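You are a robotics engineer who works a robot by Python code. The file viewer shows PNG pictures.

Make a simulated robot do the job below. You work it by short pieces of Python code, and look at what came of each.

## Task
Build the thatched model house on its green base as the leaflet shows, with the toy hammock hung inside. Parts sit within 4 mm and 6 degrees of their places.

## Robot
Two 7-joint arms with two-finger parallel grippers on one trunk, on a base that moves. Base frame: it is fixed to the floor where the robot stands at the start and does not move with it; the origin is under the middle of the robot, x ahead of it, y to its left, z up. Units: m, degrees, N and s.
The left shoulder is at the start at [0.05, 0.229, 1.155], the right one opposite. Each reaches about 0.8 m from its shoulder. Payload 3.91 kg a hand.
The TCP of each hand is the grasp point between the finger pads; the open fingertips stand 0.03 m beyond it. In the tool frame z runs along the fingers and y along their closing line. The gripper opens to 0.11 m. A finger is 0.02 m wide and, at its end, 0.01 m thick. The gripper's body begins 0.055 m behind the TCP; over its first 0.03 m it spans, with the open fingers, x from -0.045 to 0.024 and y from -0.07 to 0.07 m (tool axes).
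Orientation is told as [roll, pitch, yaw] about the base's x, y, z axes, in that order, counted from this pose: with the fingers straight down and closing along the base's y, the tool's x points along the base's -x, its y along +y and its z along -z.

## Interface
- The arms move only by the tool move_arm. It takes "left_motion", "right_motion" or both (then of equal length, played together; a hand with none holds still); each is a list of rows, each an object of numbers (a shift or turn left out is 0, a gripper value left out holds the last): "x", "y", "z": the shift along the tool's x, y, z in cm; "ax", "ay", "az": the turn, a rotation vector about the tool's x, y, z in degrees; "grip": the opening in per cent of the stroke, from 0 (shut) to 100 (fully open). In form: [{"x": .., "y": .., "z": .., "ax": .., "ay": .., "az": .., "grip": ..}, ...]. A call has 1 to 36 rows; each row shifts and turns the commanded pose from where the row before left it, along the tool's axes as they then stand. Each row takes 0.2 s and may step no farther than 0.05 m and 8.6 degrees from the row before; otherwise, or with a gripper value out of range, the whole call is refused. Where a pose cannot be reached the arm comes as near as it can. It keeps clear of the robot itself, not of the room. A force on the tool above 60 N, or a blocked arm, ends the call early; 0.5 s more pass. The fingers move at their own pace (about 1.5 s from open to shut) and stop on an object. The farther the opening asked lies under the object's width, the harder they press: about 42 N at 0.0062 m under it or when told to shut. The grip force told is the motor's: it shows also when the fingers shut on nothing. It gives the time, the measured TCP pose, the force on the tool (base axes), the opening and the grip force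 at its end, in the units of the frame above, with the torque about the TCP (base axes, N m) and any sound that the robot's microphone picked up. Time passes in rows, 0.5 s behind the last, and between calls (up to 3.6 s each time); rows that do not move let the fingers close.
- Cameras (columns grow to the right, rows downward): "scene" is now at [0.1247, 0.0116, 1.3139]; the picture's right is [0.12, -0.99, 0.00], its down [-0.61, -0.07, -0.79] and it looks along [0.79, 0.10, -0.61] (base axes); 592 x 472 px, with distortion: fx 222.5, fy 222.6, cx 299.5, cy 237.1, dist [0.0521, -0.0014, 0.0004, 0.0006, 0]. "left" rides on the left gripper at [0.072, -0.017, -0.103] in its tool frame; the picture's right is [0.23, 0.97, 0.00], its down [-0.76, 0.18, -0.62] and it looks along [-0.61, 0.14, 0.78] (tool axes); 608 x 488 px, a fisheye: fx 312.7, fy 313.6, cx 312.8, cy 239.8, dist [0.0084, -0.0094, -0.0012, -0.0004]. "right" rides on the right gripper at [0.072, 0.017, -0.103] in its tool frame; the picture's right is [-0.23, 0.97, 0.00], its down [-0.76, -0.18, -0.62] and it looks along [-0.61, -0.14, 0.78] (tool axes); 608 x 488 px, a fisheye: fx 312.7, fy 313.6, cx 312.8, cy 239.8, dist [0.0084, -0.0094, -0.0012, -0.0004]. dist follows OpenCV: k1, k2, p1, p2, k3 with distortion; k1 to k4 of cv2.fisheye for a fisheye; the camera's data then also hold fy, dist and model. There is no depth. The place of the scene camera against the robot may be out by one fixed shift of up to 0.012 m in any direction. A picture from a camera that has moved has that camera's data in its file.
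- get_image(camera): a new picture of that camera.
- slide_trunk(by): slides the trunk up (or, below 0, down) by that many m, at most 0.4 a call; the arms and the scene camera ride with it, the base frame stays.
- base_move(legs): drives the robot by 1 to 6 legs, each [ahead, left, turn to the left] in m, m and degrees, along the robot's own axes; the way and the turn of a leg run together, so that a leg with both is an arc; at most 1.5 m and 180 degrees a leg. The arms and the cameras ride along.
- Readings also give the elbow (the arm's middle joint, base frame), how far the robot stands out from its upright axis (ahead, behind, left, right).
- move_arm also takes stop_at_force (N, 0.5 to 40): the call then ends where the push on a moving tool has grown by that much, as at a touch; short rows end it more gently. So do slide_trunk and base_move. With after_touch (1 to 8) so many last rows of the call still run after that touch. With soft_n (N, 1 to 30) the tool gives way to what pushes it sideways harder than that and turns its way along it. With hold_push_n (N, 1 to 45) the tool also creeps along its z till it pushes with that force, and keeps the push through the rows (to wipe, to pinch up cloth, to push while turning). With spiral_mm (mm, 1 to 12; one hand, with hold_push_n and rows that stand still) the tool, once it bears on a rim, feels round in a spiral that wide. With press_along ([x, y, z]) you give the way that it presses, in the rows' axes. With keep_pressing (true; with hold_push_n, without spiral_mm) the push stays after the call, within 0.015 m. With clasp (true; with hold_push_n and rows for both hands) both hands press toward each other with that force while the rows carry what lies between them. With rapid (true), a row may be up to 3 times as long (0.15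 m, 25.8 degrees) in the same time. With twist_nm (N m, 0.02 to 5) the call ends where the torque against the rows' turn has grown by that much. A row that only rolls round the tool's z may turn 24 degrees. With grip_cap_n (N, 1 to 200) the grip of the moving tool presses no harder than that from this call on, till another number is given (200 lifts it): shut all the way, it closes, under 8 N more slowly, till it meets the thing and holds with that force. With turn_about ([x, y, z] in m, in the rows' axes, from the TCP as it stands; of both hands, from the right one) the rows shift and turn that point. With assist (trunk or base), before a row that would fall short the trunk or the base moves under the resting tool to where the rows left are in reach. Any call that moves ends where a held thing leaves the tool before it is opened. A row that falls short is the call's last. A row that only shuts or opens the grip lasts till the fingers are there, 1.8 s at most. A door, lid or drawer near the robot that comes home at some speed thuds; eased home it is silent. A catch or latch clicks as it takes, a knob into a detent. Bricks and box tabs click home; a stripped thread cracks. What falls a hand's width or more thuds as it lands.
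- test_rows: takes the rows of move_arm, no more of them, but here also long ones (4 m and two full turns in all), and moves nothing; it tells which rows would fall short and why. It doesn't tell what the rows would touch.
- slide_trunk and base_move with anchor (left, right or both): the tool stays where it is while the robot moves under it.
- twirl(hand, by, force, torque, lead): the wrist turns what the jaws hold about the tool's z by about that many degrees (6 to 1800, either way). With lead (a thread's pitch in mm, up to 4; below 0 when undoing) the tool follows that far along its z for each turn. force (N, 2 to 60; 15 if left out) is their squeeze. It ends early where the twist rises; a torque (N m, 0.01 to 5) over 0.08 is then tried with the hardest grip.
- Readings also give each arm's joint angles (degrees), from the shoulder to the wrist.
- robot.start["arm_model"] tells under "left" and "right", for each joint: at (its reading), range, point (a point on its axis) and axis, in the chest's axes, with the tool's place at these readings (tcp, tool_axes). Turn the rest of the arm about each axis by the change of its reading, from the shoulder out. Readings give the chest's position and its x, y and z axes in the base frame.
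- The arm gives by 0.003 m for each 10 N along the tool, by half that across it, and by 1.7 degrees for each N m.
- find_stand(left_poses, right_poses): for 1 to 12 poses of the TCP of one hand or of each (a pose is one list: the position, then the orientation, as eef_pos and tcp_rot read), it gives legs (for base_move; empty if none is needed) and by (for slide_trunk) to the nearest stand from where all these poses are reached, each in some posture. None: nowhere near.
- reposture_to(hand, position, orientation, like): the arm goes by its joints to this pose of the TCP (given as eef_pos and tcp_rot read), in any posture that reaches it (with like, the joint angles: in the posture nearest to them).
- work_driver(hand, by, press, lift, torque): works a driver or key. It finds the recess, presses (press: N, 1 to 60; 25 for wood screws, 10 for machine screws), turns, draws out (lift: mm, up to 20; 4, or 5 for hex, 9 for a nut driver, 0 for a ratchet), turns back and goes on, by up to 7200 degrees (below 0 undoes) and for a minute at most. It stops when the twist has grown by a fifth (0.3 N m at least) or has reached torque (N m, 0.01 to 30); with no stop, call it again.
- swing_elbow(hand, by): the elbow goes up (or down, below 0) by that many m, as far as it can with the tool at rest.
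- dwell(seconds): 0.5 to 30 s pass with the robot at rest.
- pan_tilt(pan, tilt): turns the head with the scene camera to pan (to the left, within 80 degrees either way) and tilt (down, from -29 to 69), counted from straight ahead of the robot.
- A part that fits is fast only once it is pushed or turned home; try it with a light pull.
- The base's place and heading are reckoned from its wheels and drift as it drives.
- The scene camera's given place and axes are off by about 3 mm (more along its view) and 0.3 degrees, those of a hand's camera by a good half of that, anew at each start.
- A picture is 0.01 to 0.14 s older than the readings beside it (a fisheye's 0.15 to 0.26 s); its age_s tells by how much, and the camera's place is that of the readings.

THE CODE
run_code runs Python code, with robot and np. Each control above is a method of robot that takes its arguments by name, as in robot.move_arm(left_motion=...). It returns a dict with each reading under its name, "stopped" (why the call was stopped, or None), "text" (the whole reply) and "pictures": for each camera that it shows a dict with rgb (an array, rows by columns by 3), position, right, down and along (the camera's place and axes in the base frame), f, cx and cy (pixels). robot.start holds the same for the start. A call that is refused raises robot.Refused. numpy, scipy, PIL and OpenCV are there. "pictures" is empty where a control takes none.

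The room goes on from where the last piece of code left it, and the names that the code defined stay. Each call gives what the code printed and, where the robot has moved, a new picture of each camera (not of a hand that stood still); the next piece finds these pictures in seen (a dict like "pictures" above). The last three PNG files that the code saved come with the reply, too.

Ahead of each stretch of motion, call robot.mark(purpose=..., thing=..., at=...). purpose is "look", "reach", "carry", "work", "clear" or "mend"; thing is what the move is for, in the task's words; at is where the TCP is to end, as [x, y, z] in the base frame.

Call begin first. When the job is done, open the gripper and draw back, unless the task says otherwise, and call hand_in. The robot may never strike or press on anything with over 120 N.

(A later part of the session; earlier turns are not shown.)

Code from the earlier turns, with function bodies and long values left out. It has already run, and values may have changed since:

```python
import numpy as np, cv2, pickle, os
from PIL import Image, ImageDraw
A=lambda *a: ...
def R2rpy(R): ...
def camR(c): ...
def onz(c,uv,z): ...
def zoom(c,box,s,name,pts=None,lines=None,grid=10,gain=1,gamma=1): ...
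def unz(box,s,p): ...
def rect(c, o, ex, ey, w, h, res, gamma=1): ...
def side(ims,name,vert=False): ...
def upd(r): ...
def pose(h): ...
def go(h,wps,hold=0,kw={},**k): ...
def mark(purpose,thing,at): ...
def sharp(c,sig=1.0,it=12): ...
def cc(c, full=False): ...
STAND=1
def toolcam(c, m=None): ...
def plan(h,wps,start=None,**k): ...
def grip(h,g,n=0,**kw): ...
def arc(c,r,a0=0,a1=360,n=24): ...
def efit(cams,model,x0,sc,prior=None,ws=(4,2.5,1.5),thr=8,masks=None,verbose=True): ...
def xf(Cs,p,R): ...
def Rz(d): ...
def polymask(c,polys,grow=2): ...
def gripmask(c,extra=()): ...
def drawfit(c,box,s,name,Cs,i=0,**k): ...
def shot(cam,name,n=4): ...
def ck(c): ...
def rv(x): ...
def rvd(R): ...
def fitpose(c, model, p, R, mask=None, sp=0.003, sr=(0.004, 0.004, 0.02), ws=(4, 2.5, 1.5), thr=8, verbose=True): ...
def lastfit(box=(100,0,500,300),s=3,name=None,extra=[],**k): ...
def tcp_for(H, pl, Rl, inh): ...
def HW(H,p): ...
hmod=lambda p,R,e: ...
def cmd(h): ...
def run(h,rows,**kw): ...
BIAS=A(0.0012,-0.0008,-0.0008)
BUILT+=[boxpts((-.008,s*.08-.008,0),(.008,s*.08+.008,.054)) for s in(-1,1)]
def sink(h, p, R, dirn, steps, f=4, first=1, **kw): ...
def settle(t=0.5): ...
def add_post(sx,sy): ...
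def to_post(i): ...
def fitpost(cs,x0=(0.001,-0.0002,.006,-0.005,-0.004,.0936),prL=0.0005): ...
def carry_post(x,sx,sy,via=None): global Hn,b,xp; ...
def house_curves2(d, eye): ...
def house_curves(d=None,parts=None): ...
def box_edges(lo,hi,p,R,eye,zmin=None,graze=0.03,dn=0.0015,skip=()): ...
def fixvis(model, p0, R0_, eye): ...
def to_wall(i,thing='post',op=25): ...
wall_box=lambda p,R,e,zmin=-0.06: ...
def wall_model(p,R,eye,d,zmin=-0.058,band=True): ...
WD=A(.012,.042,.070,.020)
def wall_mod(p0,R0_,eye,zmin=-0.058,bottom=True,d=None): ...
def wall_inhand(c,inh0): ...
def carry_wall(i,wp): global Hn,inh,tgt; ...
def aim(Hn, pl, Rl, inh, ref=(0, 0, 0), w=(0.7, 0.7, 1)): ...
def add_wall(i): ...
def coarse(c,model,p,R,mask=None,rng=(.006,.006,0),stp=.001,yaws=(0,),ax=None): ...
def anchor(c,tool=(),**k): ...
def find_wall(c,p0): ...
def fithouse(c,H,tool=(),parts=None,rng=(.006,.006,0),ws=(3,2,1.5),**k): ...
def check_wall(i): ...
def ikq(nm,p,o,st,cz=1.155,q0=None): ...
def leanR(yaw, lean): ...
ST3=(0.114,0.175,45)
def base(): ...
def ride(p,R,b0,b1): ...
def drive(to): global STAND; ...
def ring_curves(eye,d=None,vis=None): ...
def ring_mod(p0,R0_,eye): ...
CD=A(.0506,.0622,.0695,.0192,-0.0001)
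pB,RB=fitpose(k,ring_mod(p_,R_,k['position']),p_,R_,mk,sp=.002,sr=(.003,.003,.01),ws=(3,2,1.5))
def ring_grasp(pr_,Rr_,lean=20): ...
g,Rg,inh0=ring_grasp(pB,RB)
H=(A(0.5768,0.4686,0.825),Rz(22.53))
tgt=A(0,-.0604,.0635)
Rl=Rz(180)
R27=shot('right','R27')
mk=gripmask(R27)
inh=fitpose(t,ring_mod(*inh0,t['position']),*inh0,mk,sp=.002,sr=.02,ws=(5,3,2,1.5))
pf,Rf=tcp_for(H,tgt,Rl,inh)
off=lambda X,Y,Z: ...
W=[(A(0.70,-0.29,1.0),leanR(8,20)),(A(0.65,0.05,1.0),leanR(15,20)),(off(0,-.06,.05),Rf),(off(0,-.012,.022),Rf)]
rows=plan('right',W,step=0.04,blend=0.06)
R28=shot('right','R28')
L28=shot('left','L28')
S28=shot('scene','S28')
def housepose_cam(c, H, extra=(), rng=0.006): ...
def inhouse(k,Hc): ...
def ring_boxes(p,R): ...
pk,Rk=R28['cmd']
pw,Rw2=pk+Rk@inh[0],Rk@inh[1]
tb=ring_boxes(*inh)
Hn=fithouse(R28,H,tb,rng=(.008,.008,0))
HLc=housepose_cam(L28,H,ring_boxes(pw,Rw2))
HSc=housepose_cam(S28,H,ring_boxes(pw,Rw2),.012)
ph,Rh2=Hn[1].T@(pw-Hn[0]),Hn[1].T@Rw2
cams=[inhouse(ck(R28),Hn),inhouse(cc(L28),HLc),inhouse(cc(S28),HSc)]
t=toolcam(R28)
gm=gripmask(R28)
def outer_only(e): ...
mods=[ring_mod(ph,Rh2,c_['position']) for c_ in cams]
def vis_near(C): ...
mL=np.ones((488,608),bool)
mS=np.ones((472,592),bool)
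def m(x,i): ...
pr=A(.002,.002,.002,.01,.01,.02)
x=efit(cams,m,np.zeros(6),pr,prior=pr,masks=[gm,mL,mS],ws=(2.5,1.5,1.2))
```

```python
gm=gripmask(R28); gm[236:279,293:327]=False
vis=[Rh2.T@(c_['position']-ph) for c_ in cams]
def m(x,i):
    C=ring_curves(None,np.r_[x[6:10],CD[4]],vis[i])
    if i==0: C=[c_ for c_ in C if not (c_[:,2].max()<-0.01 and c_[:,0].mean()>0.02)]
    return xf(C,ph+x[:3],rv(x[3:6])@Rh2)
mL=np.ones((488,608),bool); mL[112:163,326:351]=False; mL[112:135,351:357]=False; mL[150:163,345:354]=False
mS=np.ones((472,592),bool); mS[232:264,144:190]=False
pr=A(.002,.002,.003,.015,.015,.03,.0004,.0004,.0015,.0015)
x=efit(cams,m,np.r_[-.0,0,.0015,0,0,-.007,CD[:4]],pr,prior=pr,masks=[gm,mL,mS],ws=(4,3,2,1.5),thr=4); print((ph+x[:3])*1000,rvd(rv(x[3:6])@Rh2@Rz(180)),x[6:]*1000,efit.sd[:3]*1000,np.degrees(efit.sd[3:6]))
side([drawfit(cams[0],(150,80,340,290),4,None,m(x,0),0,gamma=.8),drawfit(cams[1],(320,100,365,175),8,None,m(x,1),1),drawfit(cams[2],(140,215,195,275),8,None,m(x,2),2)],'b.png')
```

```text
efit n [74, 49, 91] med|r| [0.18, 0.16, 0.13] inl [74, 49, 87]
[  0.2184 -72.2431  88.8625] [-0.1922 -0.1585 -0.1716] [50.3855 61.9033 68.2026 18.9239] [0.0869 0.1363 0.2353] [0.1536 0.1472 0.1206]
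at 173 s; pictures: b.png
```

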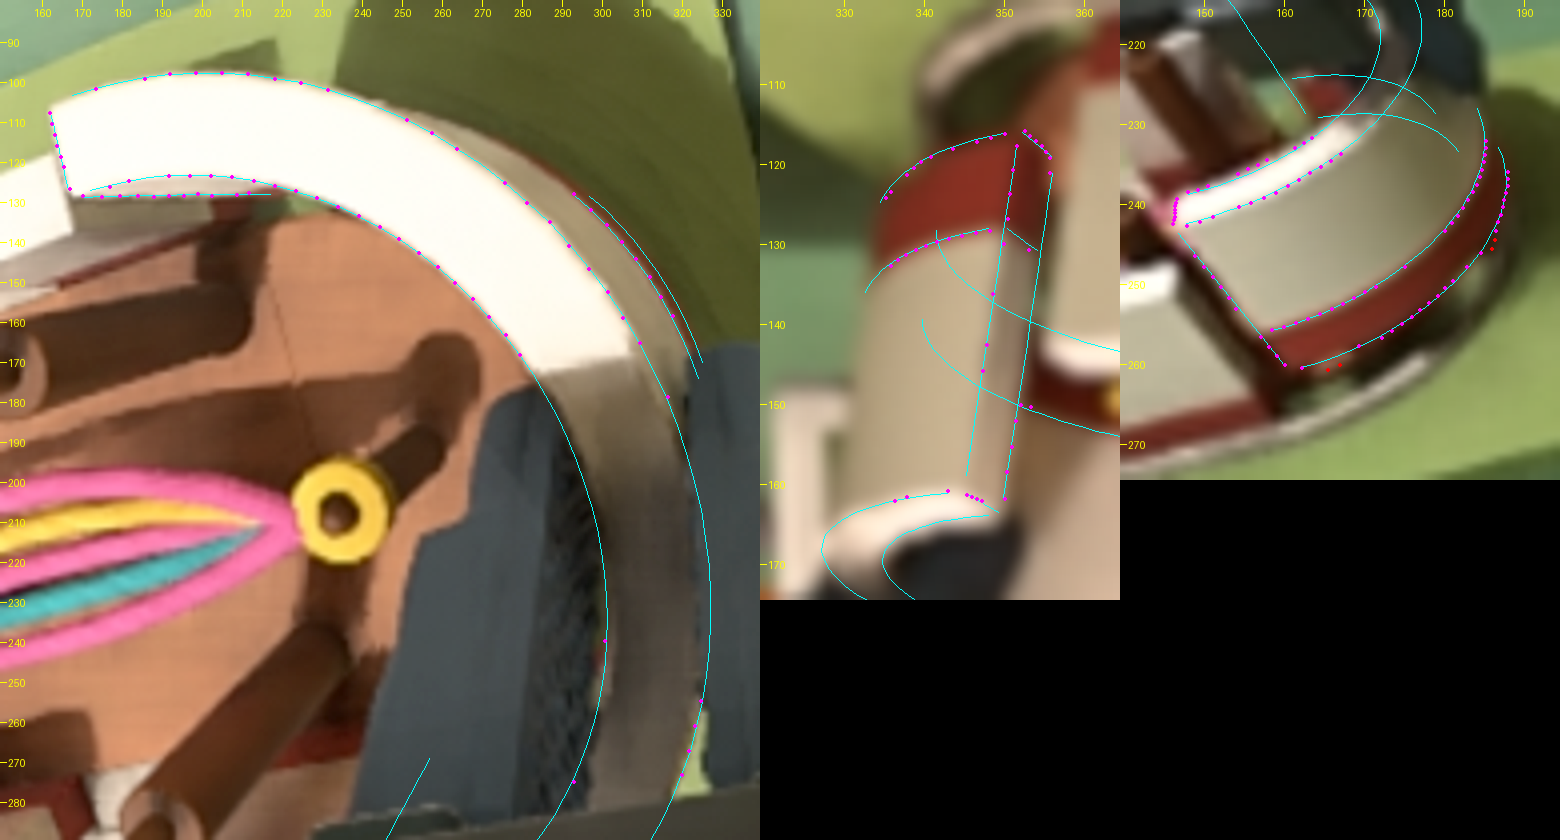

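```python
CD=np.r_[x[6:10],-0.0001]
ph,Rh2=ph+x[:3],rv(x[3:6])@Rh2
inh=(Rk.T@(HW(Hn,ph)-pk),Rk.T@Hn[1]@Rh2); inhB=inh
tgt=A(0,-.0603,.064); pn,Rn,dn,gap=aim(Hn,tgt,Rz(180),inh,(0,.03,-.07))
r=sink('right',pn,Rn,dn,[3,3,3,2.5,2,2,2,2,2,1.5,1.5,1,1,1],f=4,first=3)
R29=shot('right','R29'); tb=ring_boxes(*inh); Hn=fithouse(R29,H,tb); pk,Rk=R29['cmd']
print('ring in house',Hn[1].T@(pk+Rk@inh[0]-Hn[0])*1000,rvd(Hn[1].T@Rk@inh[1]@Rz(180)))
L29=shot('left','L29'); S29=shot('scene','S29')
side([zoom(sharp(L29,1,10),(290,60,440,170),5,None),zoom(sharp(S29,.7,8),(110,190,220,290),6,None)],'b.png')
```

```text
corr [-4.67 11.03 -0.05] [0.08 0.15 0.17] ref shift (house) [-0.32 12.18  0.  ] gap 25.0
  stop; left to go [-0.  -0.  -1.2]
r t176.5 cmd [0.6158 0.3596 0.894 ] [   0.3   19.4 -157.8] dev [ 0.7  0.2 -0.2] [ 0.5 -0.3 -0. ] F [-0.1, 0.4, 0.4] T [0.03, 0.02, 0.04] op 0.0137 gf 26.1 q [77, 16, -84, 70, -122, 84, 78] STOP stopped in row 14 (right hand): the force on the tool changed by as much as was asked; the commanded pose now  
  coarse [ 0. -6.  0.] 0 0.9
efit n [88] med|r| [0.08] inl [87]
  shift mm [ 0.3   1.51 -2.97] turn [0.12 0.14 0.19] sd [0.14 0.16 0.29] [0.16 0.16 0.06]
  house [0.5771 0.4641 0.822 ] [ 0.14  0.12 22.72]
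ring in house [  0.9892 -56.2421  63.0062] [-0.2262 -0.0633 -0.217 ]
at 176 s; pictures: scene, right, b.png
```

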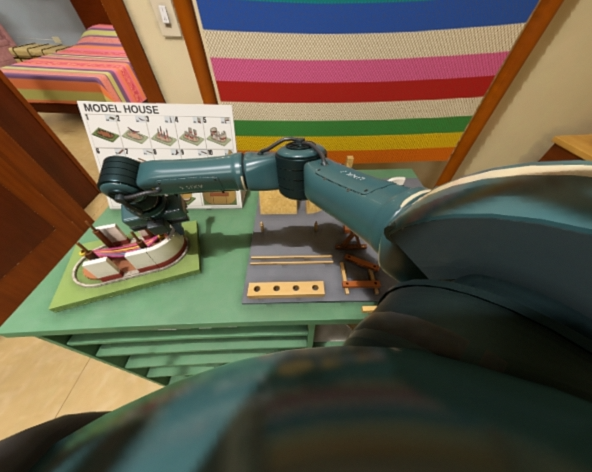

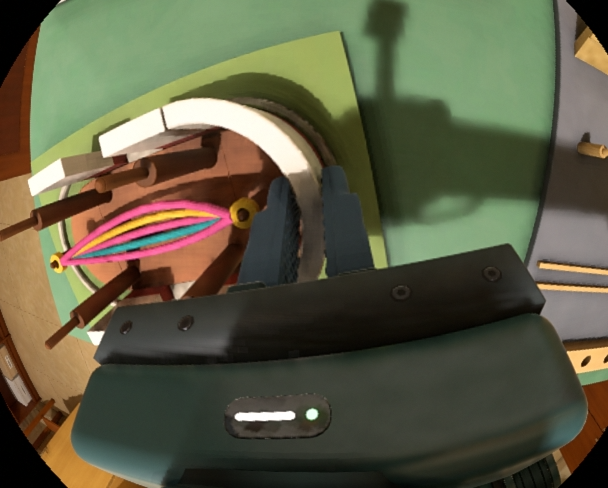

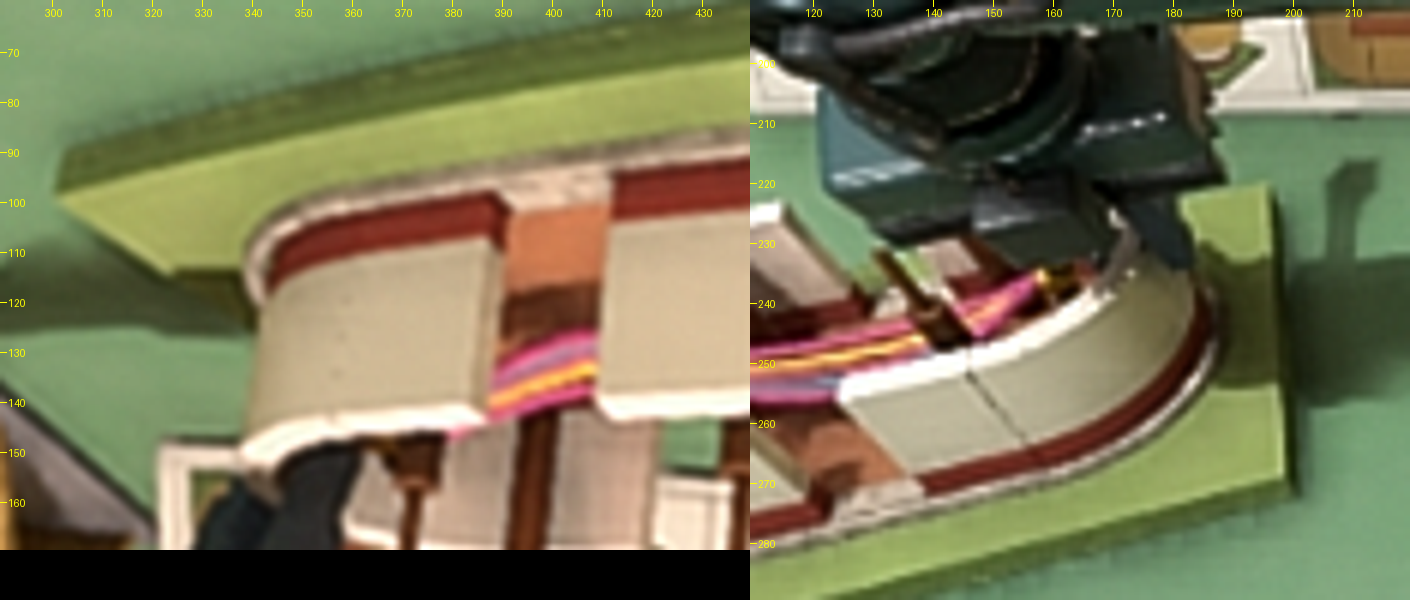

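```python
BUILT+=ring_boxes(A(0,-.0603,.064),Rz(180))
H=(A(0.5768,0.4681,0.8225),Rz(22.52))
p,R=cmd('right'); mark('clear','curved wall',p+A(0,0,.06)); grip('right',21)
pA=A(0.844,-0.2755,0.8745); RA=Rz(-12.8); g,Rg,inh0=ring_grasp(pA,RA); mark('reach','curved wall',g)
W=[(p-R[:,2]*0.035+A(0,0,.03),R),(A(0.66,0.0,0.99),leanR(5,20),26),(A(0.74,-0.19,0.985),Rg),(g-Rg[:,2]*0.042,Rg)]
rows=plan('right',W,step=0.042,blend=0.05); print(robot.test_rows(right_motion=rows)['text'])
run('right',rows+[{}]*3)
R30=shot('right','R30'); k=ck(R30); mk=gripmask(R30)
p_,R_=coarse(k,ring_mod(pA,RA,k['position']),pA,RA,mk,(.006,.006,0))
pA,RA=fitpose(k,ring_mod(p_,R_,k['position']),p_,R_,mk,sp=.002,sr=(.003,.003,.01),ws=(3,2,1.5)); print(pA,rvd(RA)); lastfit((100,0,500,300),3.5,'a.png')
```

```text
r t177.0 cmd [0.6158 0.3596 0.894 ] [   0.3   19.4 -157.8] dev [ 0.7  0.4 -0.2] [ 0.   0.3 -0.1] F [0.0, 0.1, -0.6] T [-0.01, 0.01, -0.02] op 0.0236 gf 0.1 q [77, 16, -84, 69, -122, 84, 78]  
every row is in reach
r t181.5 cmd [ 0.8357 -0.2164  0.9233] [  0.   20.  167.2] dev [ 0.1  1.1 -0.6] [0.2 0.3 0. ] F [0.2, 0.4, 0.0] T [-0.01, 0.0, -0.01] op 0.0283 gf 0.1 q [71, 99, -84, 92, -104, 65, 56]  
  coarse [ 2. -2.  0.] 0 2.88
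efit n [112] med|r| [0.11] inl [108]
  shift mm [ 0.1  -0.04  1.43] turn [-0.1  -0.18 -0.2 ] sd [0.08 0.05 0.21] [0.14 0.1  0.08]
[ 0.8461 -0.2775  0.8759] [ -0.0749  -0.1949 -13.0018]
at 182 s; pictures: scene, right, a.png
```

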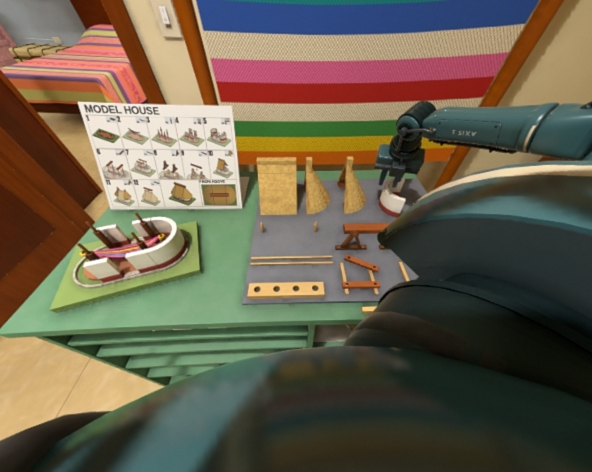

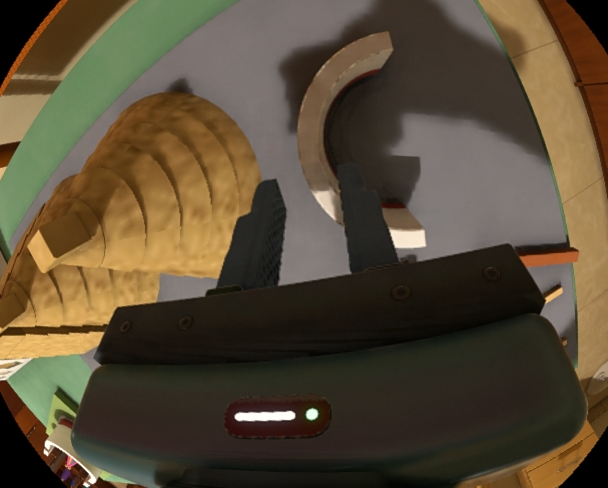

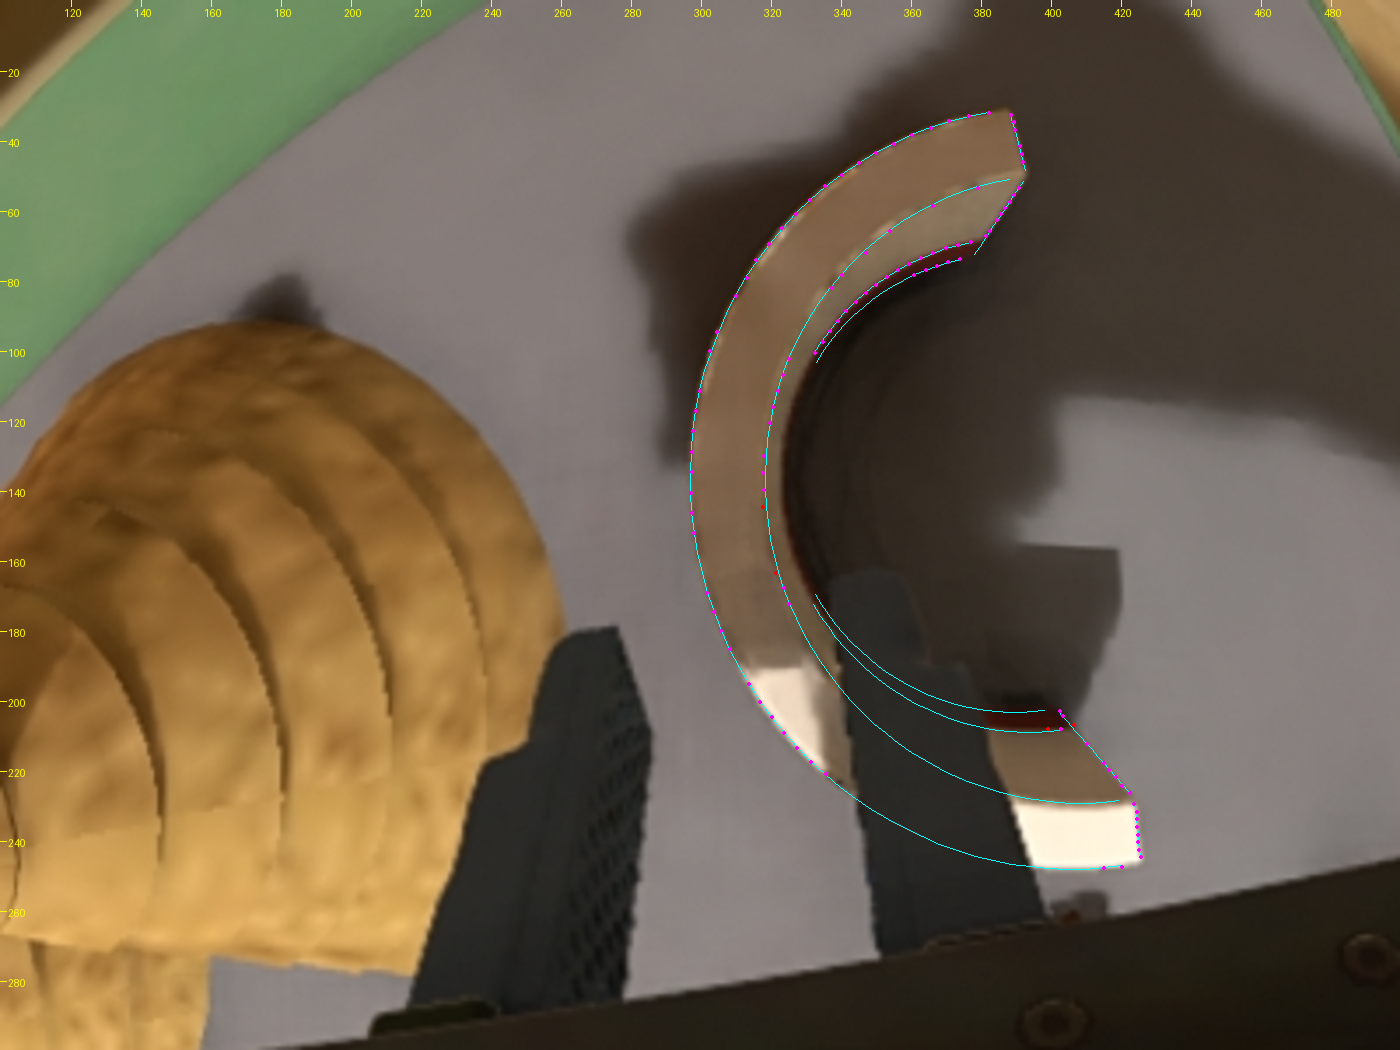

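```python
g,Rg,inh0=ring_grasp(pA,RA)
go('right',[(g,Rg,22)],step=0.014)
grip('right',0,n=1,grip_cap_n=30)
tgt=A(0,.0606,.064); pf,Rf=tcp_for(H,tgt,np.eye(3),inh0); mark('carry','curved wall',pf)
off=lambda X,Y,Z: pf+H[1]@A(X,Y,Z)
b0=base(); ph_,Rh_=ride(off(0,.02,.145),Rf,A(ST3[0],ST3[1],b0[2]),b0); print(ph_)
W=[(g+A(0,0,.06),Rg),(A(0.70,-0.20,1.0),Rg),(A(0.60,0.15,1.04),leanR(12,20)),(ph_,Rh_)]
rows=plan('right',W,step=0.04,blend=0.04); print(robot.test_rows(right_motion=rows)['text'])
run('right',rows)
def drive(to):
    global STAND
    b0=base(); th=np.radians(to[2]-b0[2]); d=(Rz(b0[2]).T@A(to[0]-b0[0],to[1]-b0[1],0))[:2]
    if abs(th)>1e-3: d=np.linalg.solve(np.array([[np.sin(th),-(1-np.cos(th))],[1-np.cos(th),np.sin(th)]])/th,d)
    p,R=cmd('right'); r=upd(robot.base_move(legs=[[float(d[0]),float(d[1]),float(np.degrees(th))]])); b1=base()
    p,R=ride(p,R,b0,b1); STAND+=1; m,M=pose('right'); CMD['right']=(m-BIAS,R)
    print('drive',b1,r['stopped'],[l for l in r['text'].split('\n') if 'bump' in l or 'sound' in l],'cmd',CMD['right'][0],R2rpy(R),'dev',((m-p)*1000).round(1),rvd(M@R.T).round(2))
drive((ST3[0],ST3[1],base()[2]))
settle(); R31=shot('right','R31'); L31=shot('left','L31'); S31=shot('scene','S31')
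t=toolcam(R31); mk=gripmask(R31)
inh=fitpose(t,ring_mod(*inh0,t['position']),*inh0,mk,sp=.002,sr=.02,ws=(5,3,2,1.5)); im=lastfit((260,20,500,290),3)
tb=ring_boxes(*inh); Hn=fithouse(R31,H,tb,rng=(.015,.015,0)); side([lastfit((130,0,550,290),2.5),im],'a.png')
HLc=housepose_cam(L31,H,rng=.012)
```

```text
r t183.0 cmd [ 0.852  -0.2216  0.8852] [  0.  20. 167.] dev [ 1.  -2.6 -2. ] [0.2 0.3 0.2] F [-0.1, -0.5, -0.4] T [-0.02, 0.03, 0.03] op 0.0247 gf 0.0 q [68, 95, -87, 85, -103, 58, 54]  
r t183.9 cmd [ 0.852  -0.2216  0.8852] [  0.  20. 167.] dev [ 1.  -2.6 -1.9] [0.2 0.2 0.2] F [0.0, -0.4, 0.0] T [0.01, 0.0, 0.02] op 0.0137 gf 25.5 q [67, 95, -87, 85, -103, 58, 55]  
[0.5379 0.4164 1.0408]
every row is in reach
r t189.0 cmd [0.5379 0.4164 1.0408] [   0.    20.  -157.5] dev [ 1.5 -0.3  0.4] [ 0.3 -0.1 -0. ] F [0.2, 0.2, -0.3] T [0.02, -0.02, 0.02] op 0.0137 gf 25.3 q [95, 2, -85, 62, -108, 94, 81]  
drive [ 0.1158  0.1731 44.8   ] None [] cmd [0.5276 0.5901 1.0413] [  -0.     20.   -157.88] dev [ 5.8  2.4 -0.2] [-0.09 -0.04 -0.15]
efit n [72] med|r| [0.15] inl [72]
  shift mm [-1.75 -1.15 -0.66] turn [ 0.2   0.27 -0.29] sd [0.08 0.08 0.26] [0.2  0.12 0.12]
  coarse [3. 0. 0.] 0 1.36
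efit n [135] med|r| [0.1] inl [125]
  shift mm [-1.02 -0.55 -0.36] turn [ 0.12  0.04 -0.05] sd [0.12 0.14 0.28] [0.14 0.15 0.05]
  house [0.5788 0.4676 0.8221] [ 0.13  0.02 22.47]
  coarse [ 3. -6.  0.] 0 1.81
efit n [158] med|r| [0.1] inl [157]
  shift mm [-1.12  2.62  2.27] turn [-0.2   0.02 -0.23] sd [0.64 0.28 0.38] [0.07 0.11 0.14]
at 191 s; pictures: scene, right, left, a.png
```

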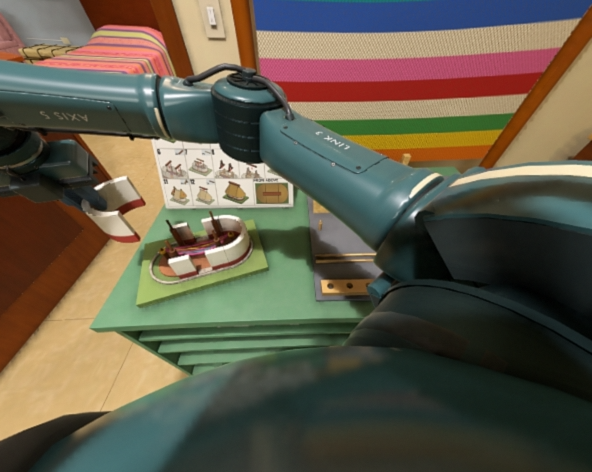

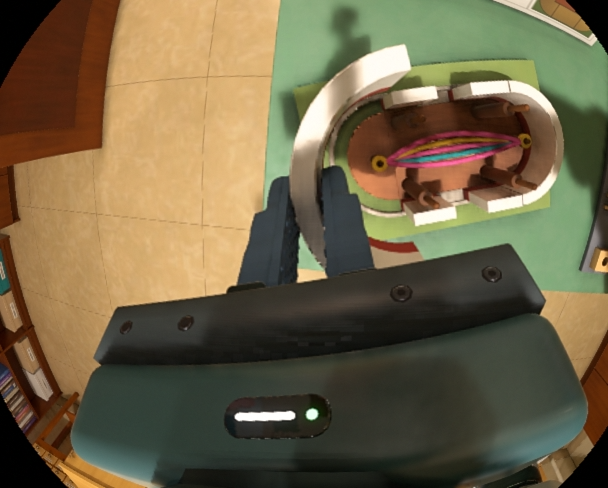

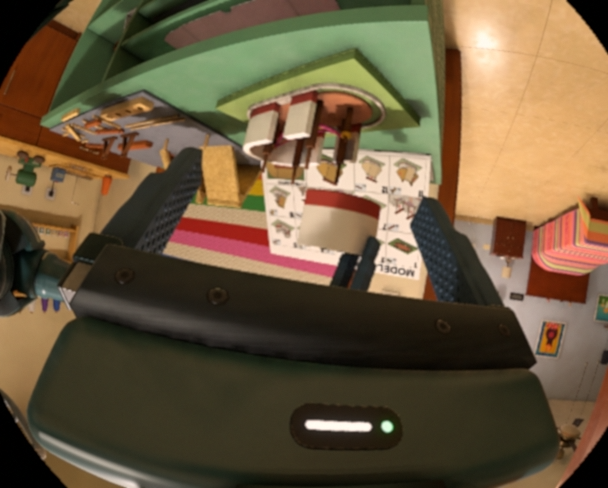

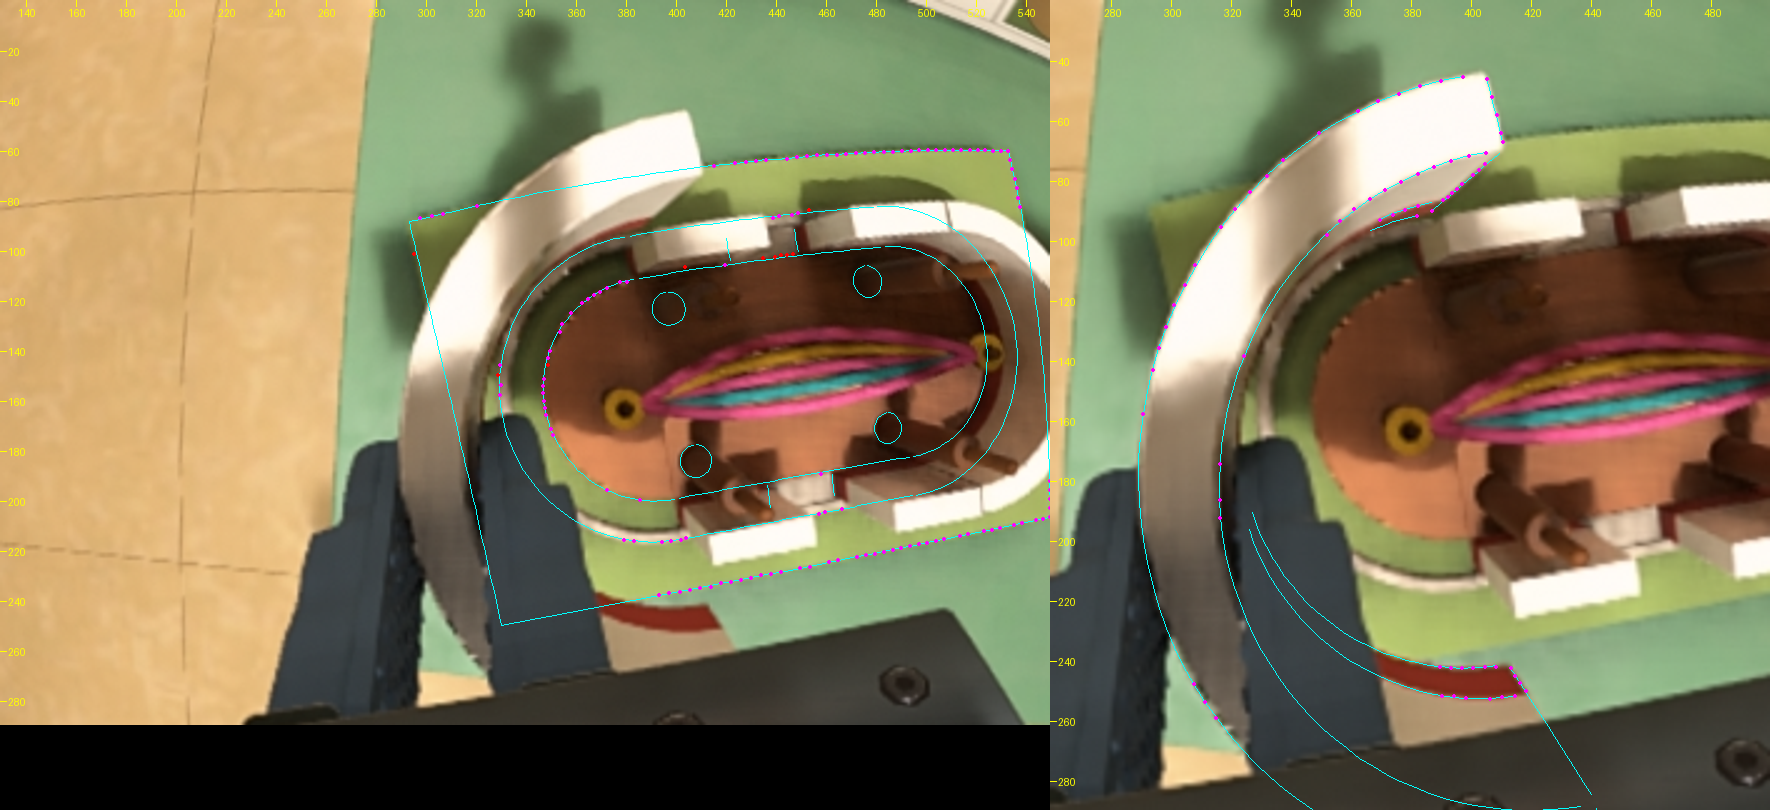

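```python
H=(Hn[0].copy(),Rz(22.47)); pf,Rf=tcp_for(H,tgt,np.eye(3),inh); off=lambda X,Y,Z: pf+H[1]@A(X,Y,Z)
go('right',[(off(0,.012,.06),Rf),(off(0,.008,.018),Rf)],hold=3,step=0.03)
R32=shot('right','R32'); t=toolcam(R32); mk=gripmask(R32)
inh=fitpose(t,ring_mod(*inh,t['position']),*inh,mk,sp=.001,sr=.01,ws=(2,1.5))
tb=ring_boxes(*inh); Hn=fithouse(R32,H,tb,rng=(.003,.003,0)); im=lastfit((220,0,600,290),4)
kh=inhouse(ck(R32),Hn); ims=[]
def check_panel(kh,sx,sy,mk):
    p0=A(sx*.0561,sy*.038,.064); md=fixvis(lambda p,R,e: wall_model(p,R,e,WD,-.05),p0,np.eye(3),kh['position'])
    r=fitpose(kh,md,p0,np.eye(3),mk,sp=(.001,.001,.0005),sr=.004,ws=(2.5,1.5)); print('panel',sx,sy,r[0]*1000); return r
mk2=polymask(t,tb,0)|mk
for sx in(1,-1): check_panel(kh,sx,1,mk2); ims.append(fitpose.curves)
im.save('a.png'); zoom(kh,(340,30,560,270),5,'b.png',lines=ims[0]+ims[1])
pn,Rn,dn,gap=aim(Hn,tgt,np.eye(3),inh,(0,.03,-.07))
```

```text
r t193.3 cmd [0.5274 0.5797 0.9134] [   0.1   19.7 -157.8] dev [-0.9 -1.3 -0.7] [ 0.  -0.3 -0.2] F [0.0, 0.3, -0.3] T [0.01, -0.03, -0.02] op 0.0137 gf 25.1 q [83, 4, -92, 66, -115, 84, 87]  
efit n [78] med|r| [0.19] inl [78]
  shift mm [ 0.01  0.   -0.08] turn [-0.01  0.11 -0.  ] sd [0.08 0.08 0.28] [0.19 0.12 0.11]
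  coarse [0. 2. 0.] 0 0.96
efit n [97] med|r| [0.09] inl [93]
  shift mm [ 0.16 -1.41  1.57] turn [0.15 0.11 0.08] sd [0.12 0.12 0.24] [0.14 0.19 0.05]
  house [0.5789 0.4681 0.8237] [ 0.17  0.08 22.55]
efit n [30] med|r| [0.2] inl [28]
  shift mm [ 0.87  0.32 -0.21] turn [-0.03  0.08  0.04] sd [0.11 0.33 0.45] [0.23 0.22 0.19]
panel 1 1 [56.9736 38.3212 63.786 ]
efit n [18] med|r| [0.17] inl [18]
  shift mm [ 0.62  0.46 -0.17] turn [-0.03 -0.06 -0.05] sd [0.27 0.25 0.47] [0.22 0.22 0.21]
panel -1 1 [-55.4805  38.4644  63.8252]
  corr [ 3.18 -7.04  0.04] [0.09 0.15 0.08] ref shift (house) [ 0.13 -7.52  0.  ] gap 16.2
at 193 s; pictures: scene, right, a.png, b.png
```

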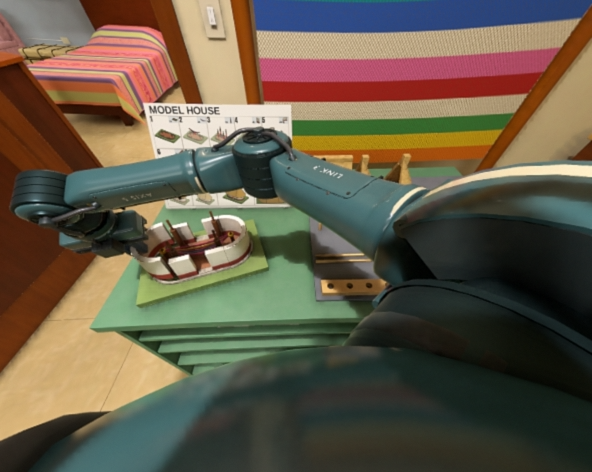

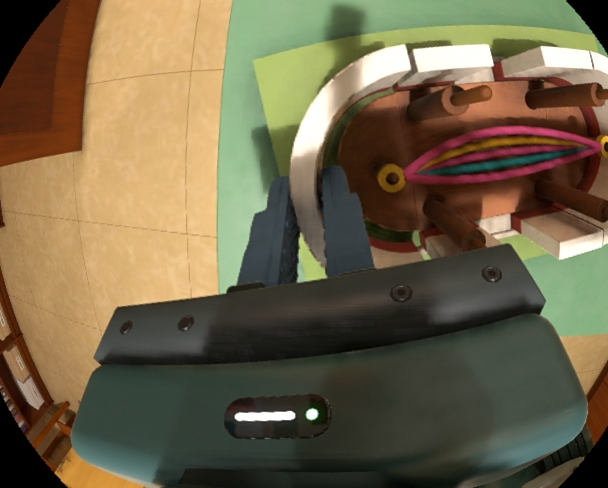

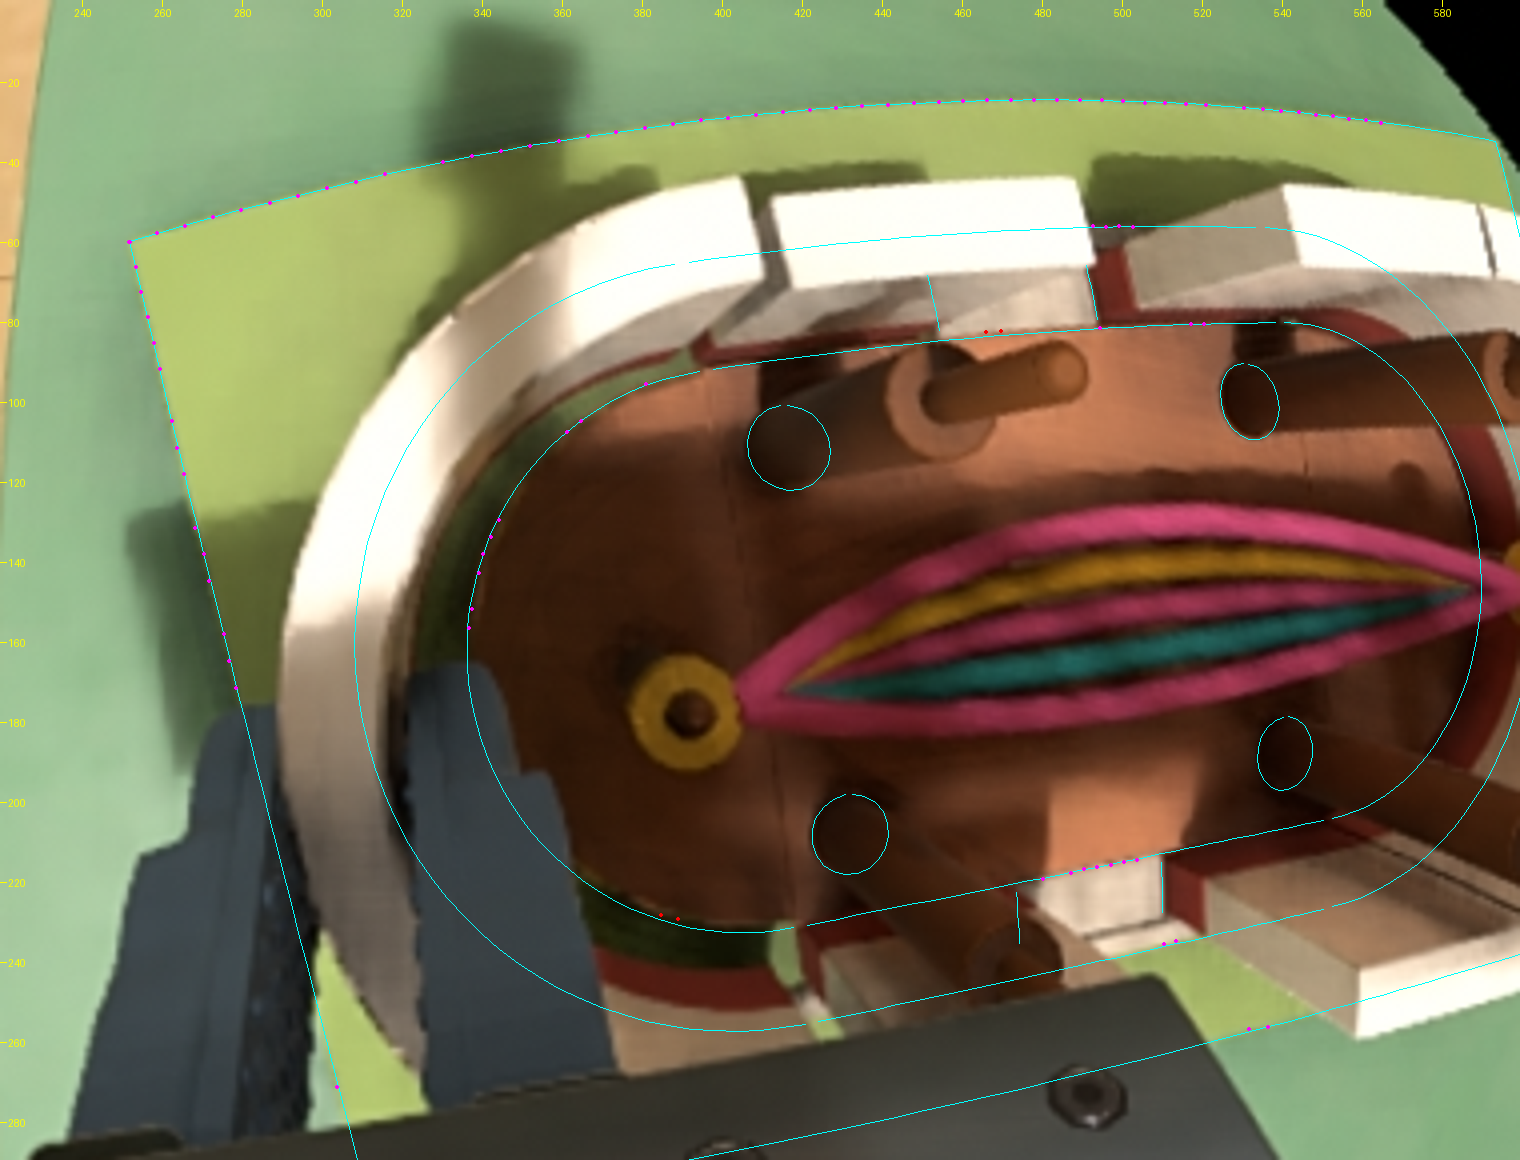

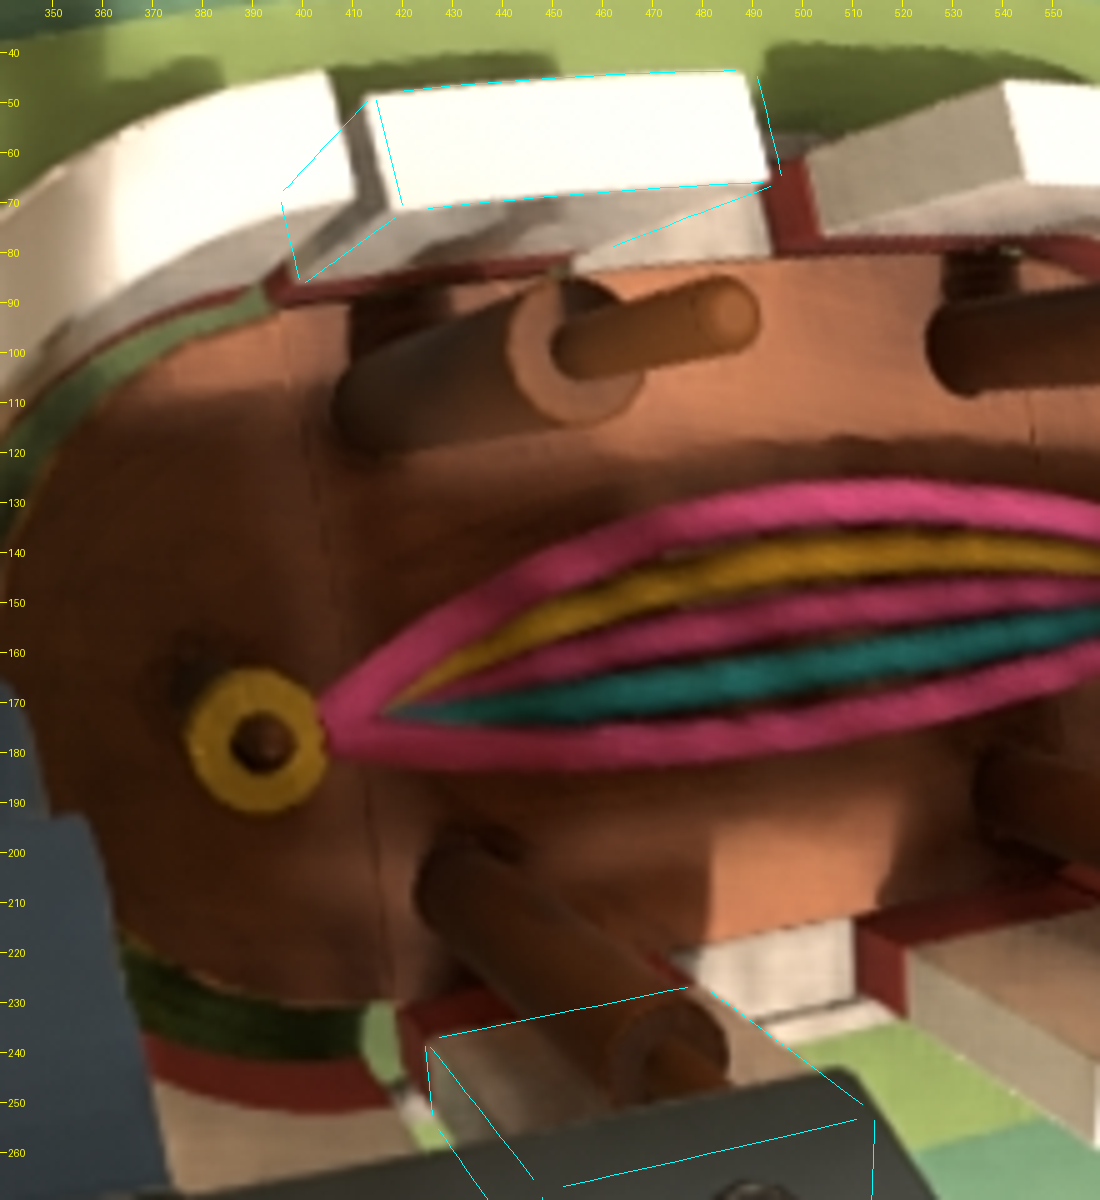

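```python
ub=lambda p: unz((340,30),5,p)
for nm,p,z in [('panel end top a',(364,96),.064),('panel end top b',(390,209),.064),('panel other a',(744,71),.064),('panel other b',(771,181),.064),('seam a',(292,320),0),('seam b',(378,985),0),('seam r',(1032,430),0),('panel end floor',(275,305),0),('near panel end floor',(395,1005),0),('thr near r a',(853,918),0),('thr near r b',(853,1000),0),('thr far r',(775,255),0),('floor near',(380,1003),0),('floor far',(290,310),0),('floor apex',(0,600),0)]:
    print(nm,(onz(kh,ub(p),z)*1000).round(1))
pk,Rk=R32['cmd']; print('ring',Hn[1].T@(pk+Rk@inh[0]-Hn[0])*1000,rvd(Hn[1].T@Rk@inh[1]))
L32=shot('left','L32'); S32=shot('scene','S32')
im=Image.fromarray(rect(kh,(.07,.13,0),(0,-1,0),(-1,0,0),.22,.14,.00016)); D=ImageDraw.Draw(im)
for C in house_curves(): 
    if abs(C[0,2])<.002: D.line([((.13-q[1])/.00016,(.07-q[0])/.00016) for q in C],fill=(0,255,255))
for y in(.06,-.06): D.line([((.13-y)/.00016,0),((.13-y)/.00016,100)],fill='yellow')
im.save('a.png')
```

```text
panel end top a [62.8 60.5 64. ]
panel end top b [51.4 60.7 64. ]
panel other a [62.9 18.9 64. ]
panel other b [51.1 18.9 64. ]
seam a [48.1 58.3  0. ]
seam b [-45.1  62.2   0. ]
seam r [ 21.6 -59.9  -0. ]
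panel end floor [50.5 60.1  0. ]
near panel end floor [-48.6  60.1   0. ]
thr near r a [-49.3 -16.5   0. ]
thr near r b [-62.6 -16.1   0. ]
thr far r [ 50.1 -16.4   0. ]
floor near [-47.8  62.3   0. ]
floor far [49.5 58.3  0. ]
floor apex [ 18.1 104.8   0. ]
ring [-0.3527 68.3614 80.293 ] [-0.196  -0.1499 -0.082 ]
at 193 s; pictures: a.png
```

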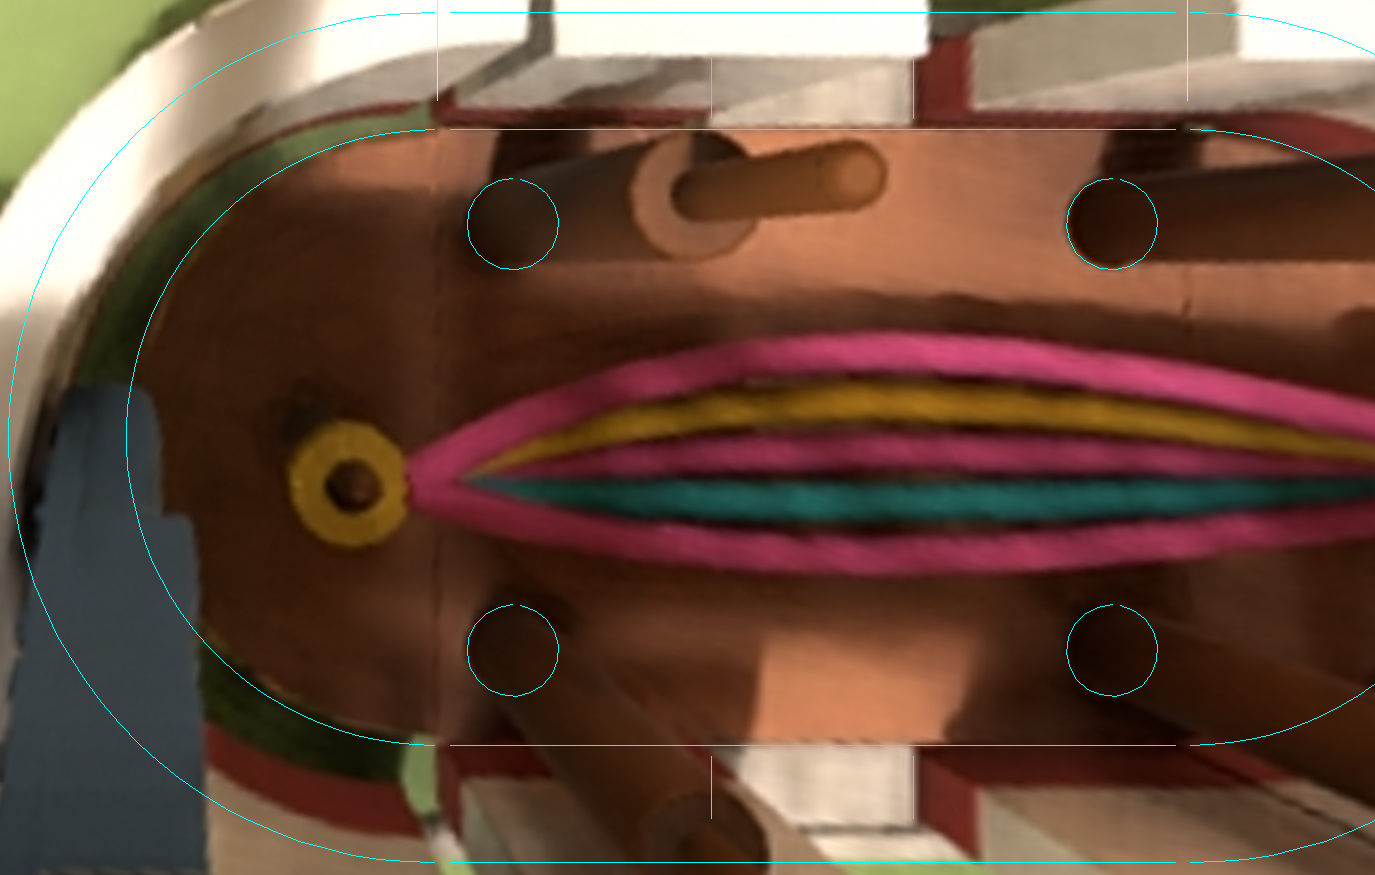

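```python
tgt=A(0,.0605,.064); pn,Rn,dn,gap=aim(Hn,tgt,Rz(0.1),inh,(0,.03,-.07))
r=sink('right',pn,Rn,dn,[2,2,2,1.5,1.5,1.5,1.5,1.5,1.5,1,1,1,1],f=4,first=3)
R33=shot('right','R33'); Hn=fithouse(R33,H,tb,rng=(.002,.002,0)); pk,Rk=R33['cmd']
print('ring in house',Hn[1].T@(pk+Rk@inh[0]-Hn[0])*1000,rvd(Hn[1].T@Rk@inh[1]))
L33=shot('left','L33'); zoom(sharp(L33,1,10),(220,50,420,200),6,'b.png')
```

```text
corr [ 3.13 -7.17  0.04] [0.09 0.15 0.18] ref shift (house) [ 0.07 -7.62 -0.  ] gap 16.2
r t196.1 cmd [0.5305 0.5726 0.8944] [  -0.1   19.6 -157.7] dev [ 0.2 -0.3  1.2] [ 0.   0.  -0.3] F [-0.5, 0.3, -1.6] T [0.0, -0.01, -0.01] op 0.0137 gf 25.7 q [82, 6, -92, 66, -116, 82, 87]  
  coarse [-2.  2.  0.] 0 0.74
efit n [69] med|r| [0.1] inl [64]
  shift mm [-0.11  2.01 -1.  ] turn [-0.01  0.03  0.23] sd [0.13 0.23 0.2 ] [0.21 0.19 0.08]
  house [0.5767 0.4716 0.8211] [-0.    0.03 22.7 ]
ring in house [ 0.8901 56.3589 63.9785] [ 0.1165 -0.0322 -0.048 ]
at 196 s; pictures: scene, right, b.png
```

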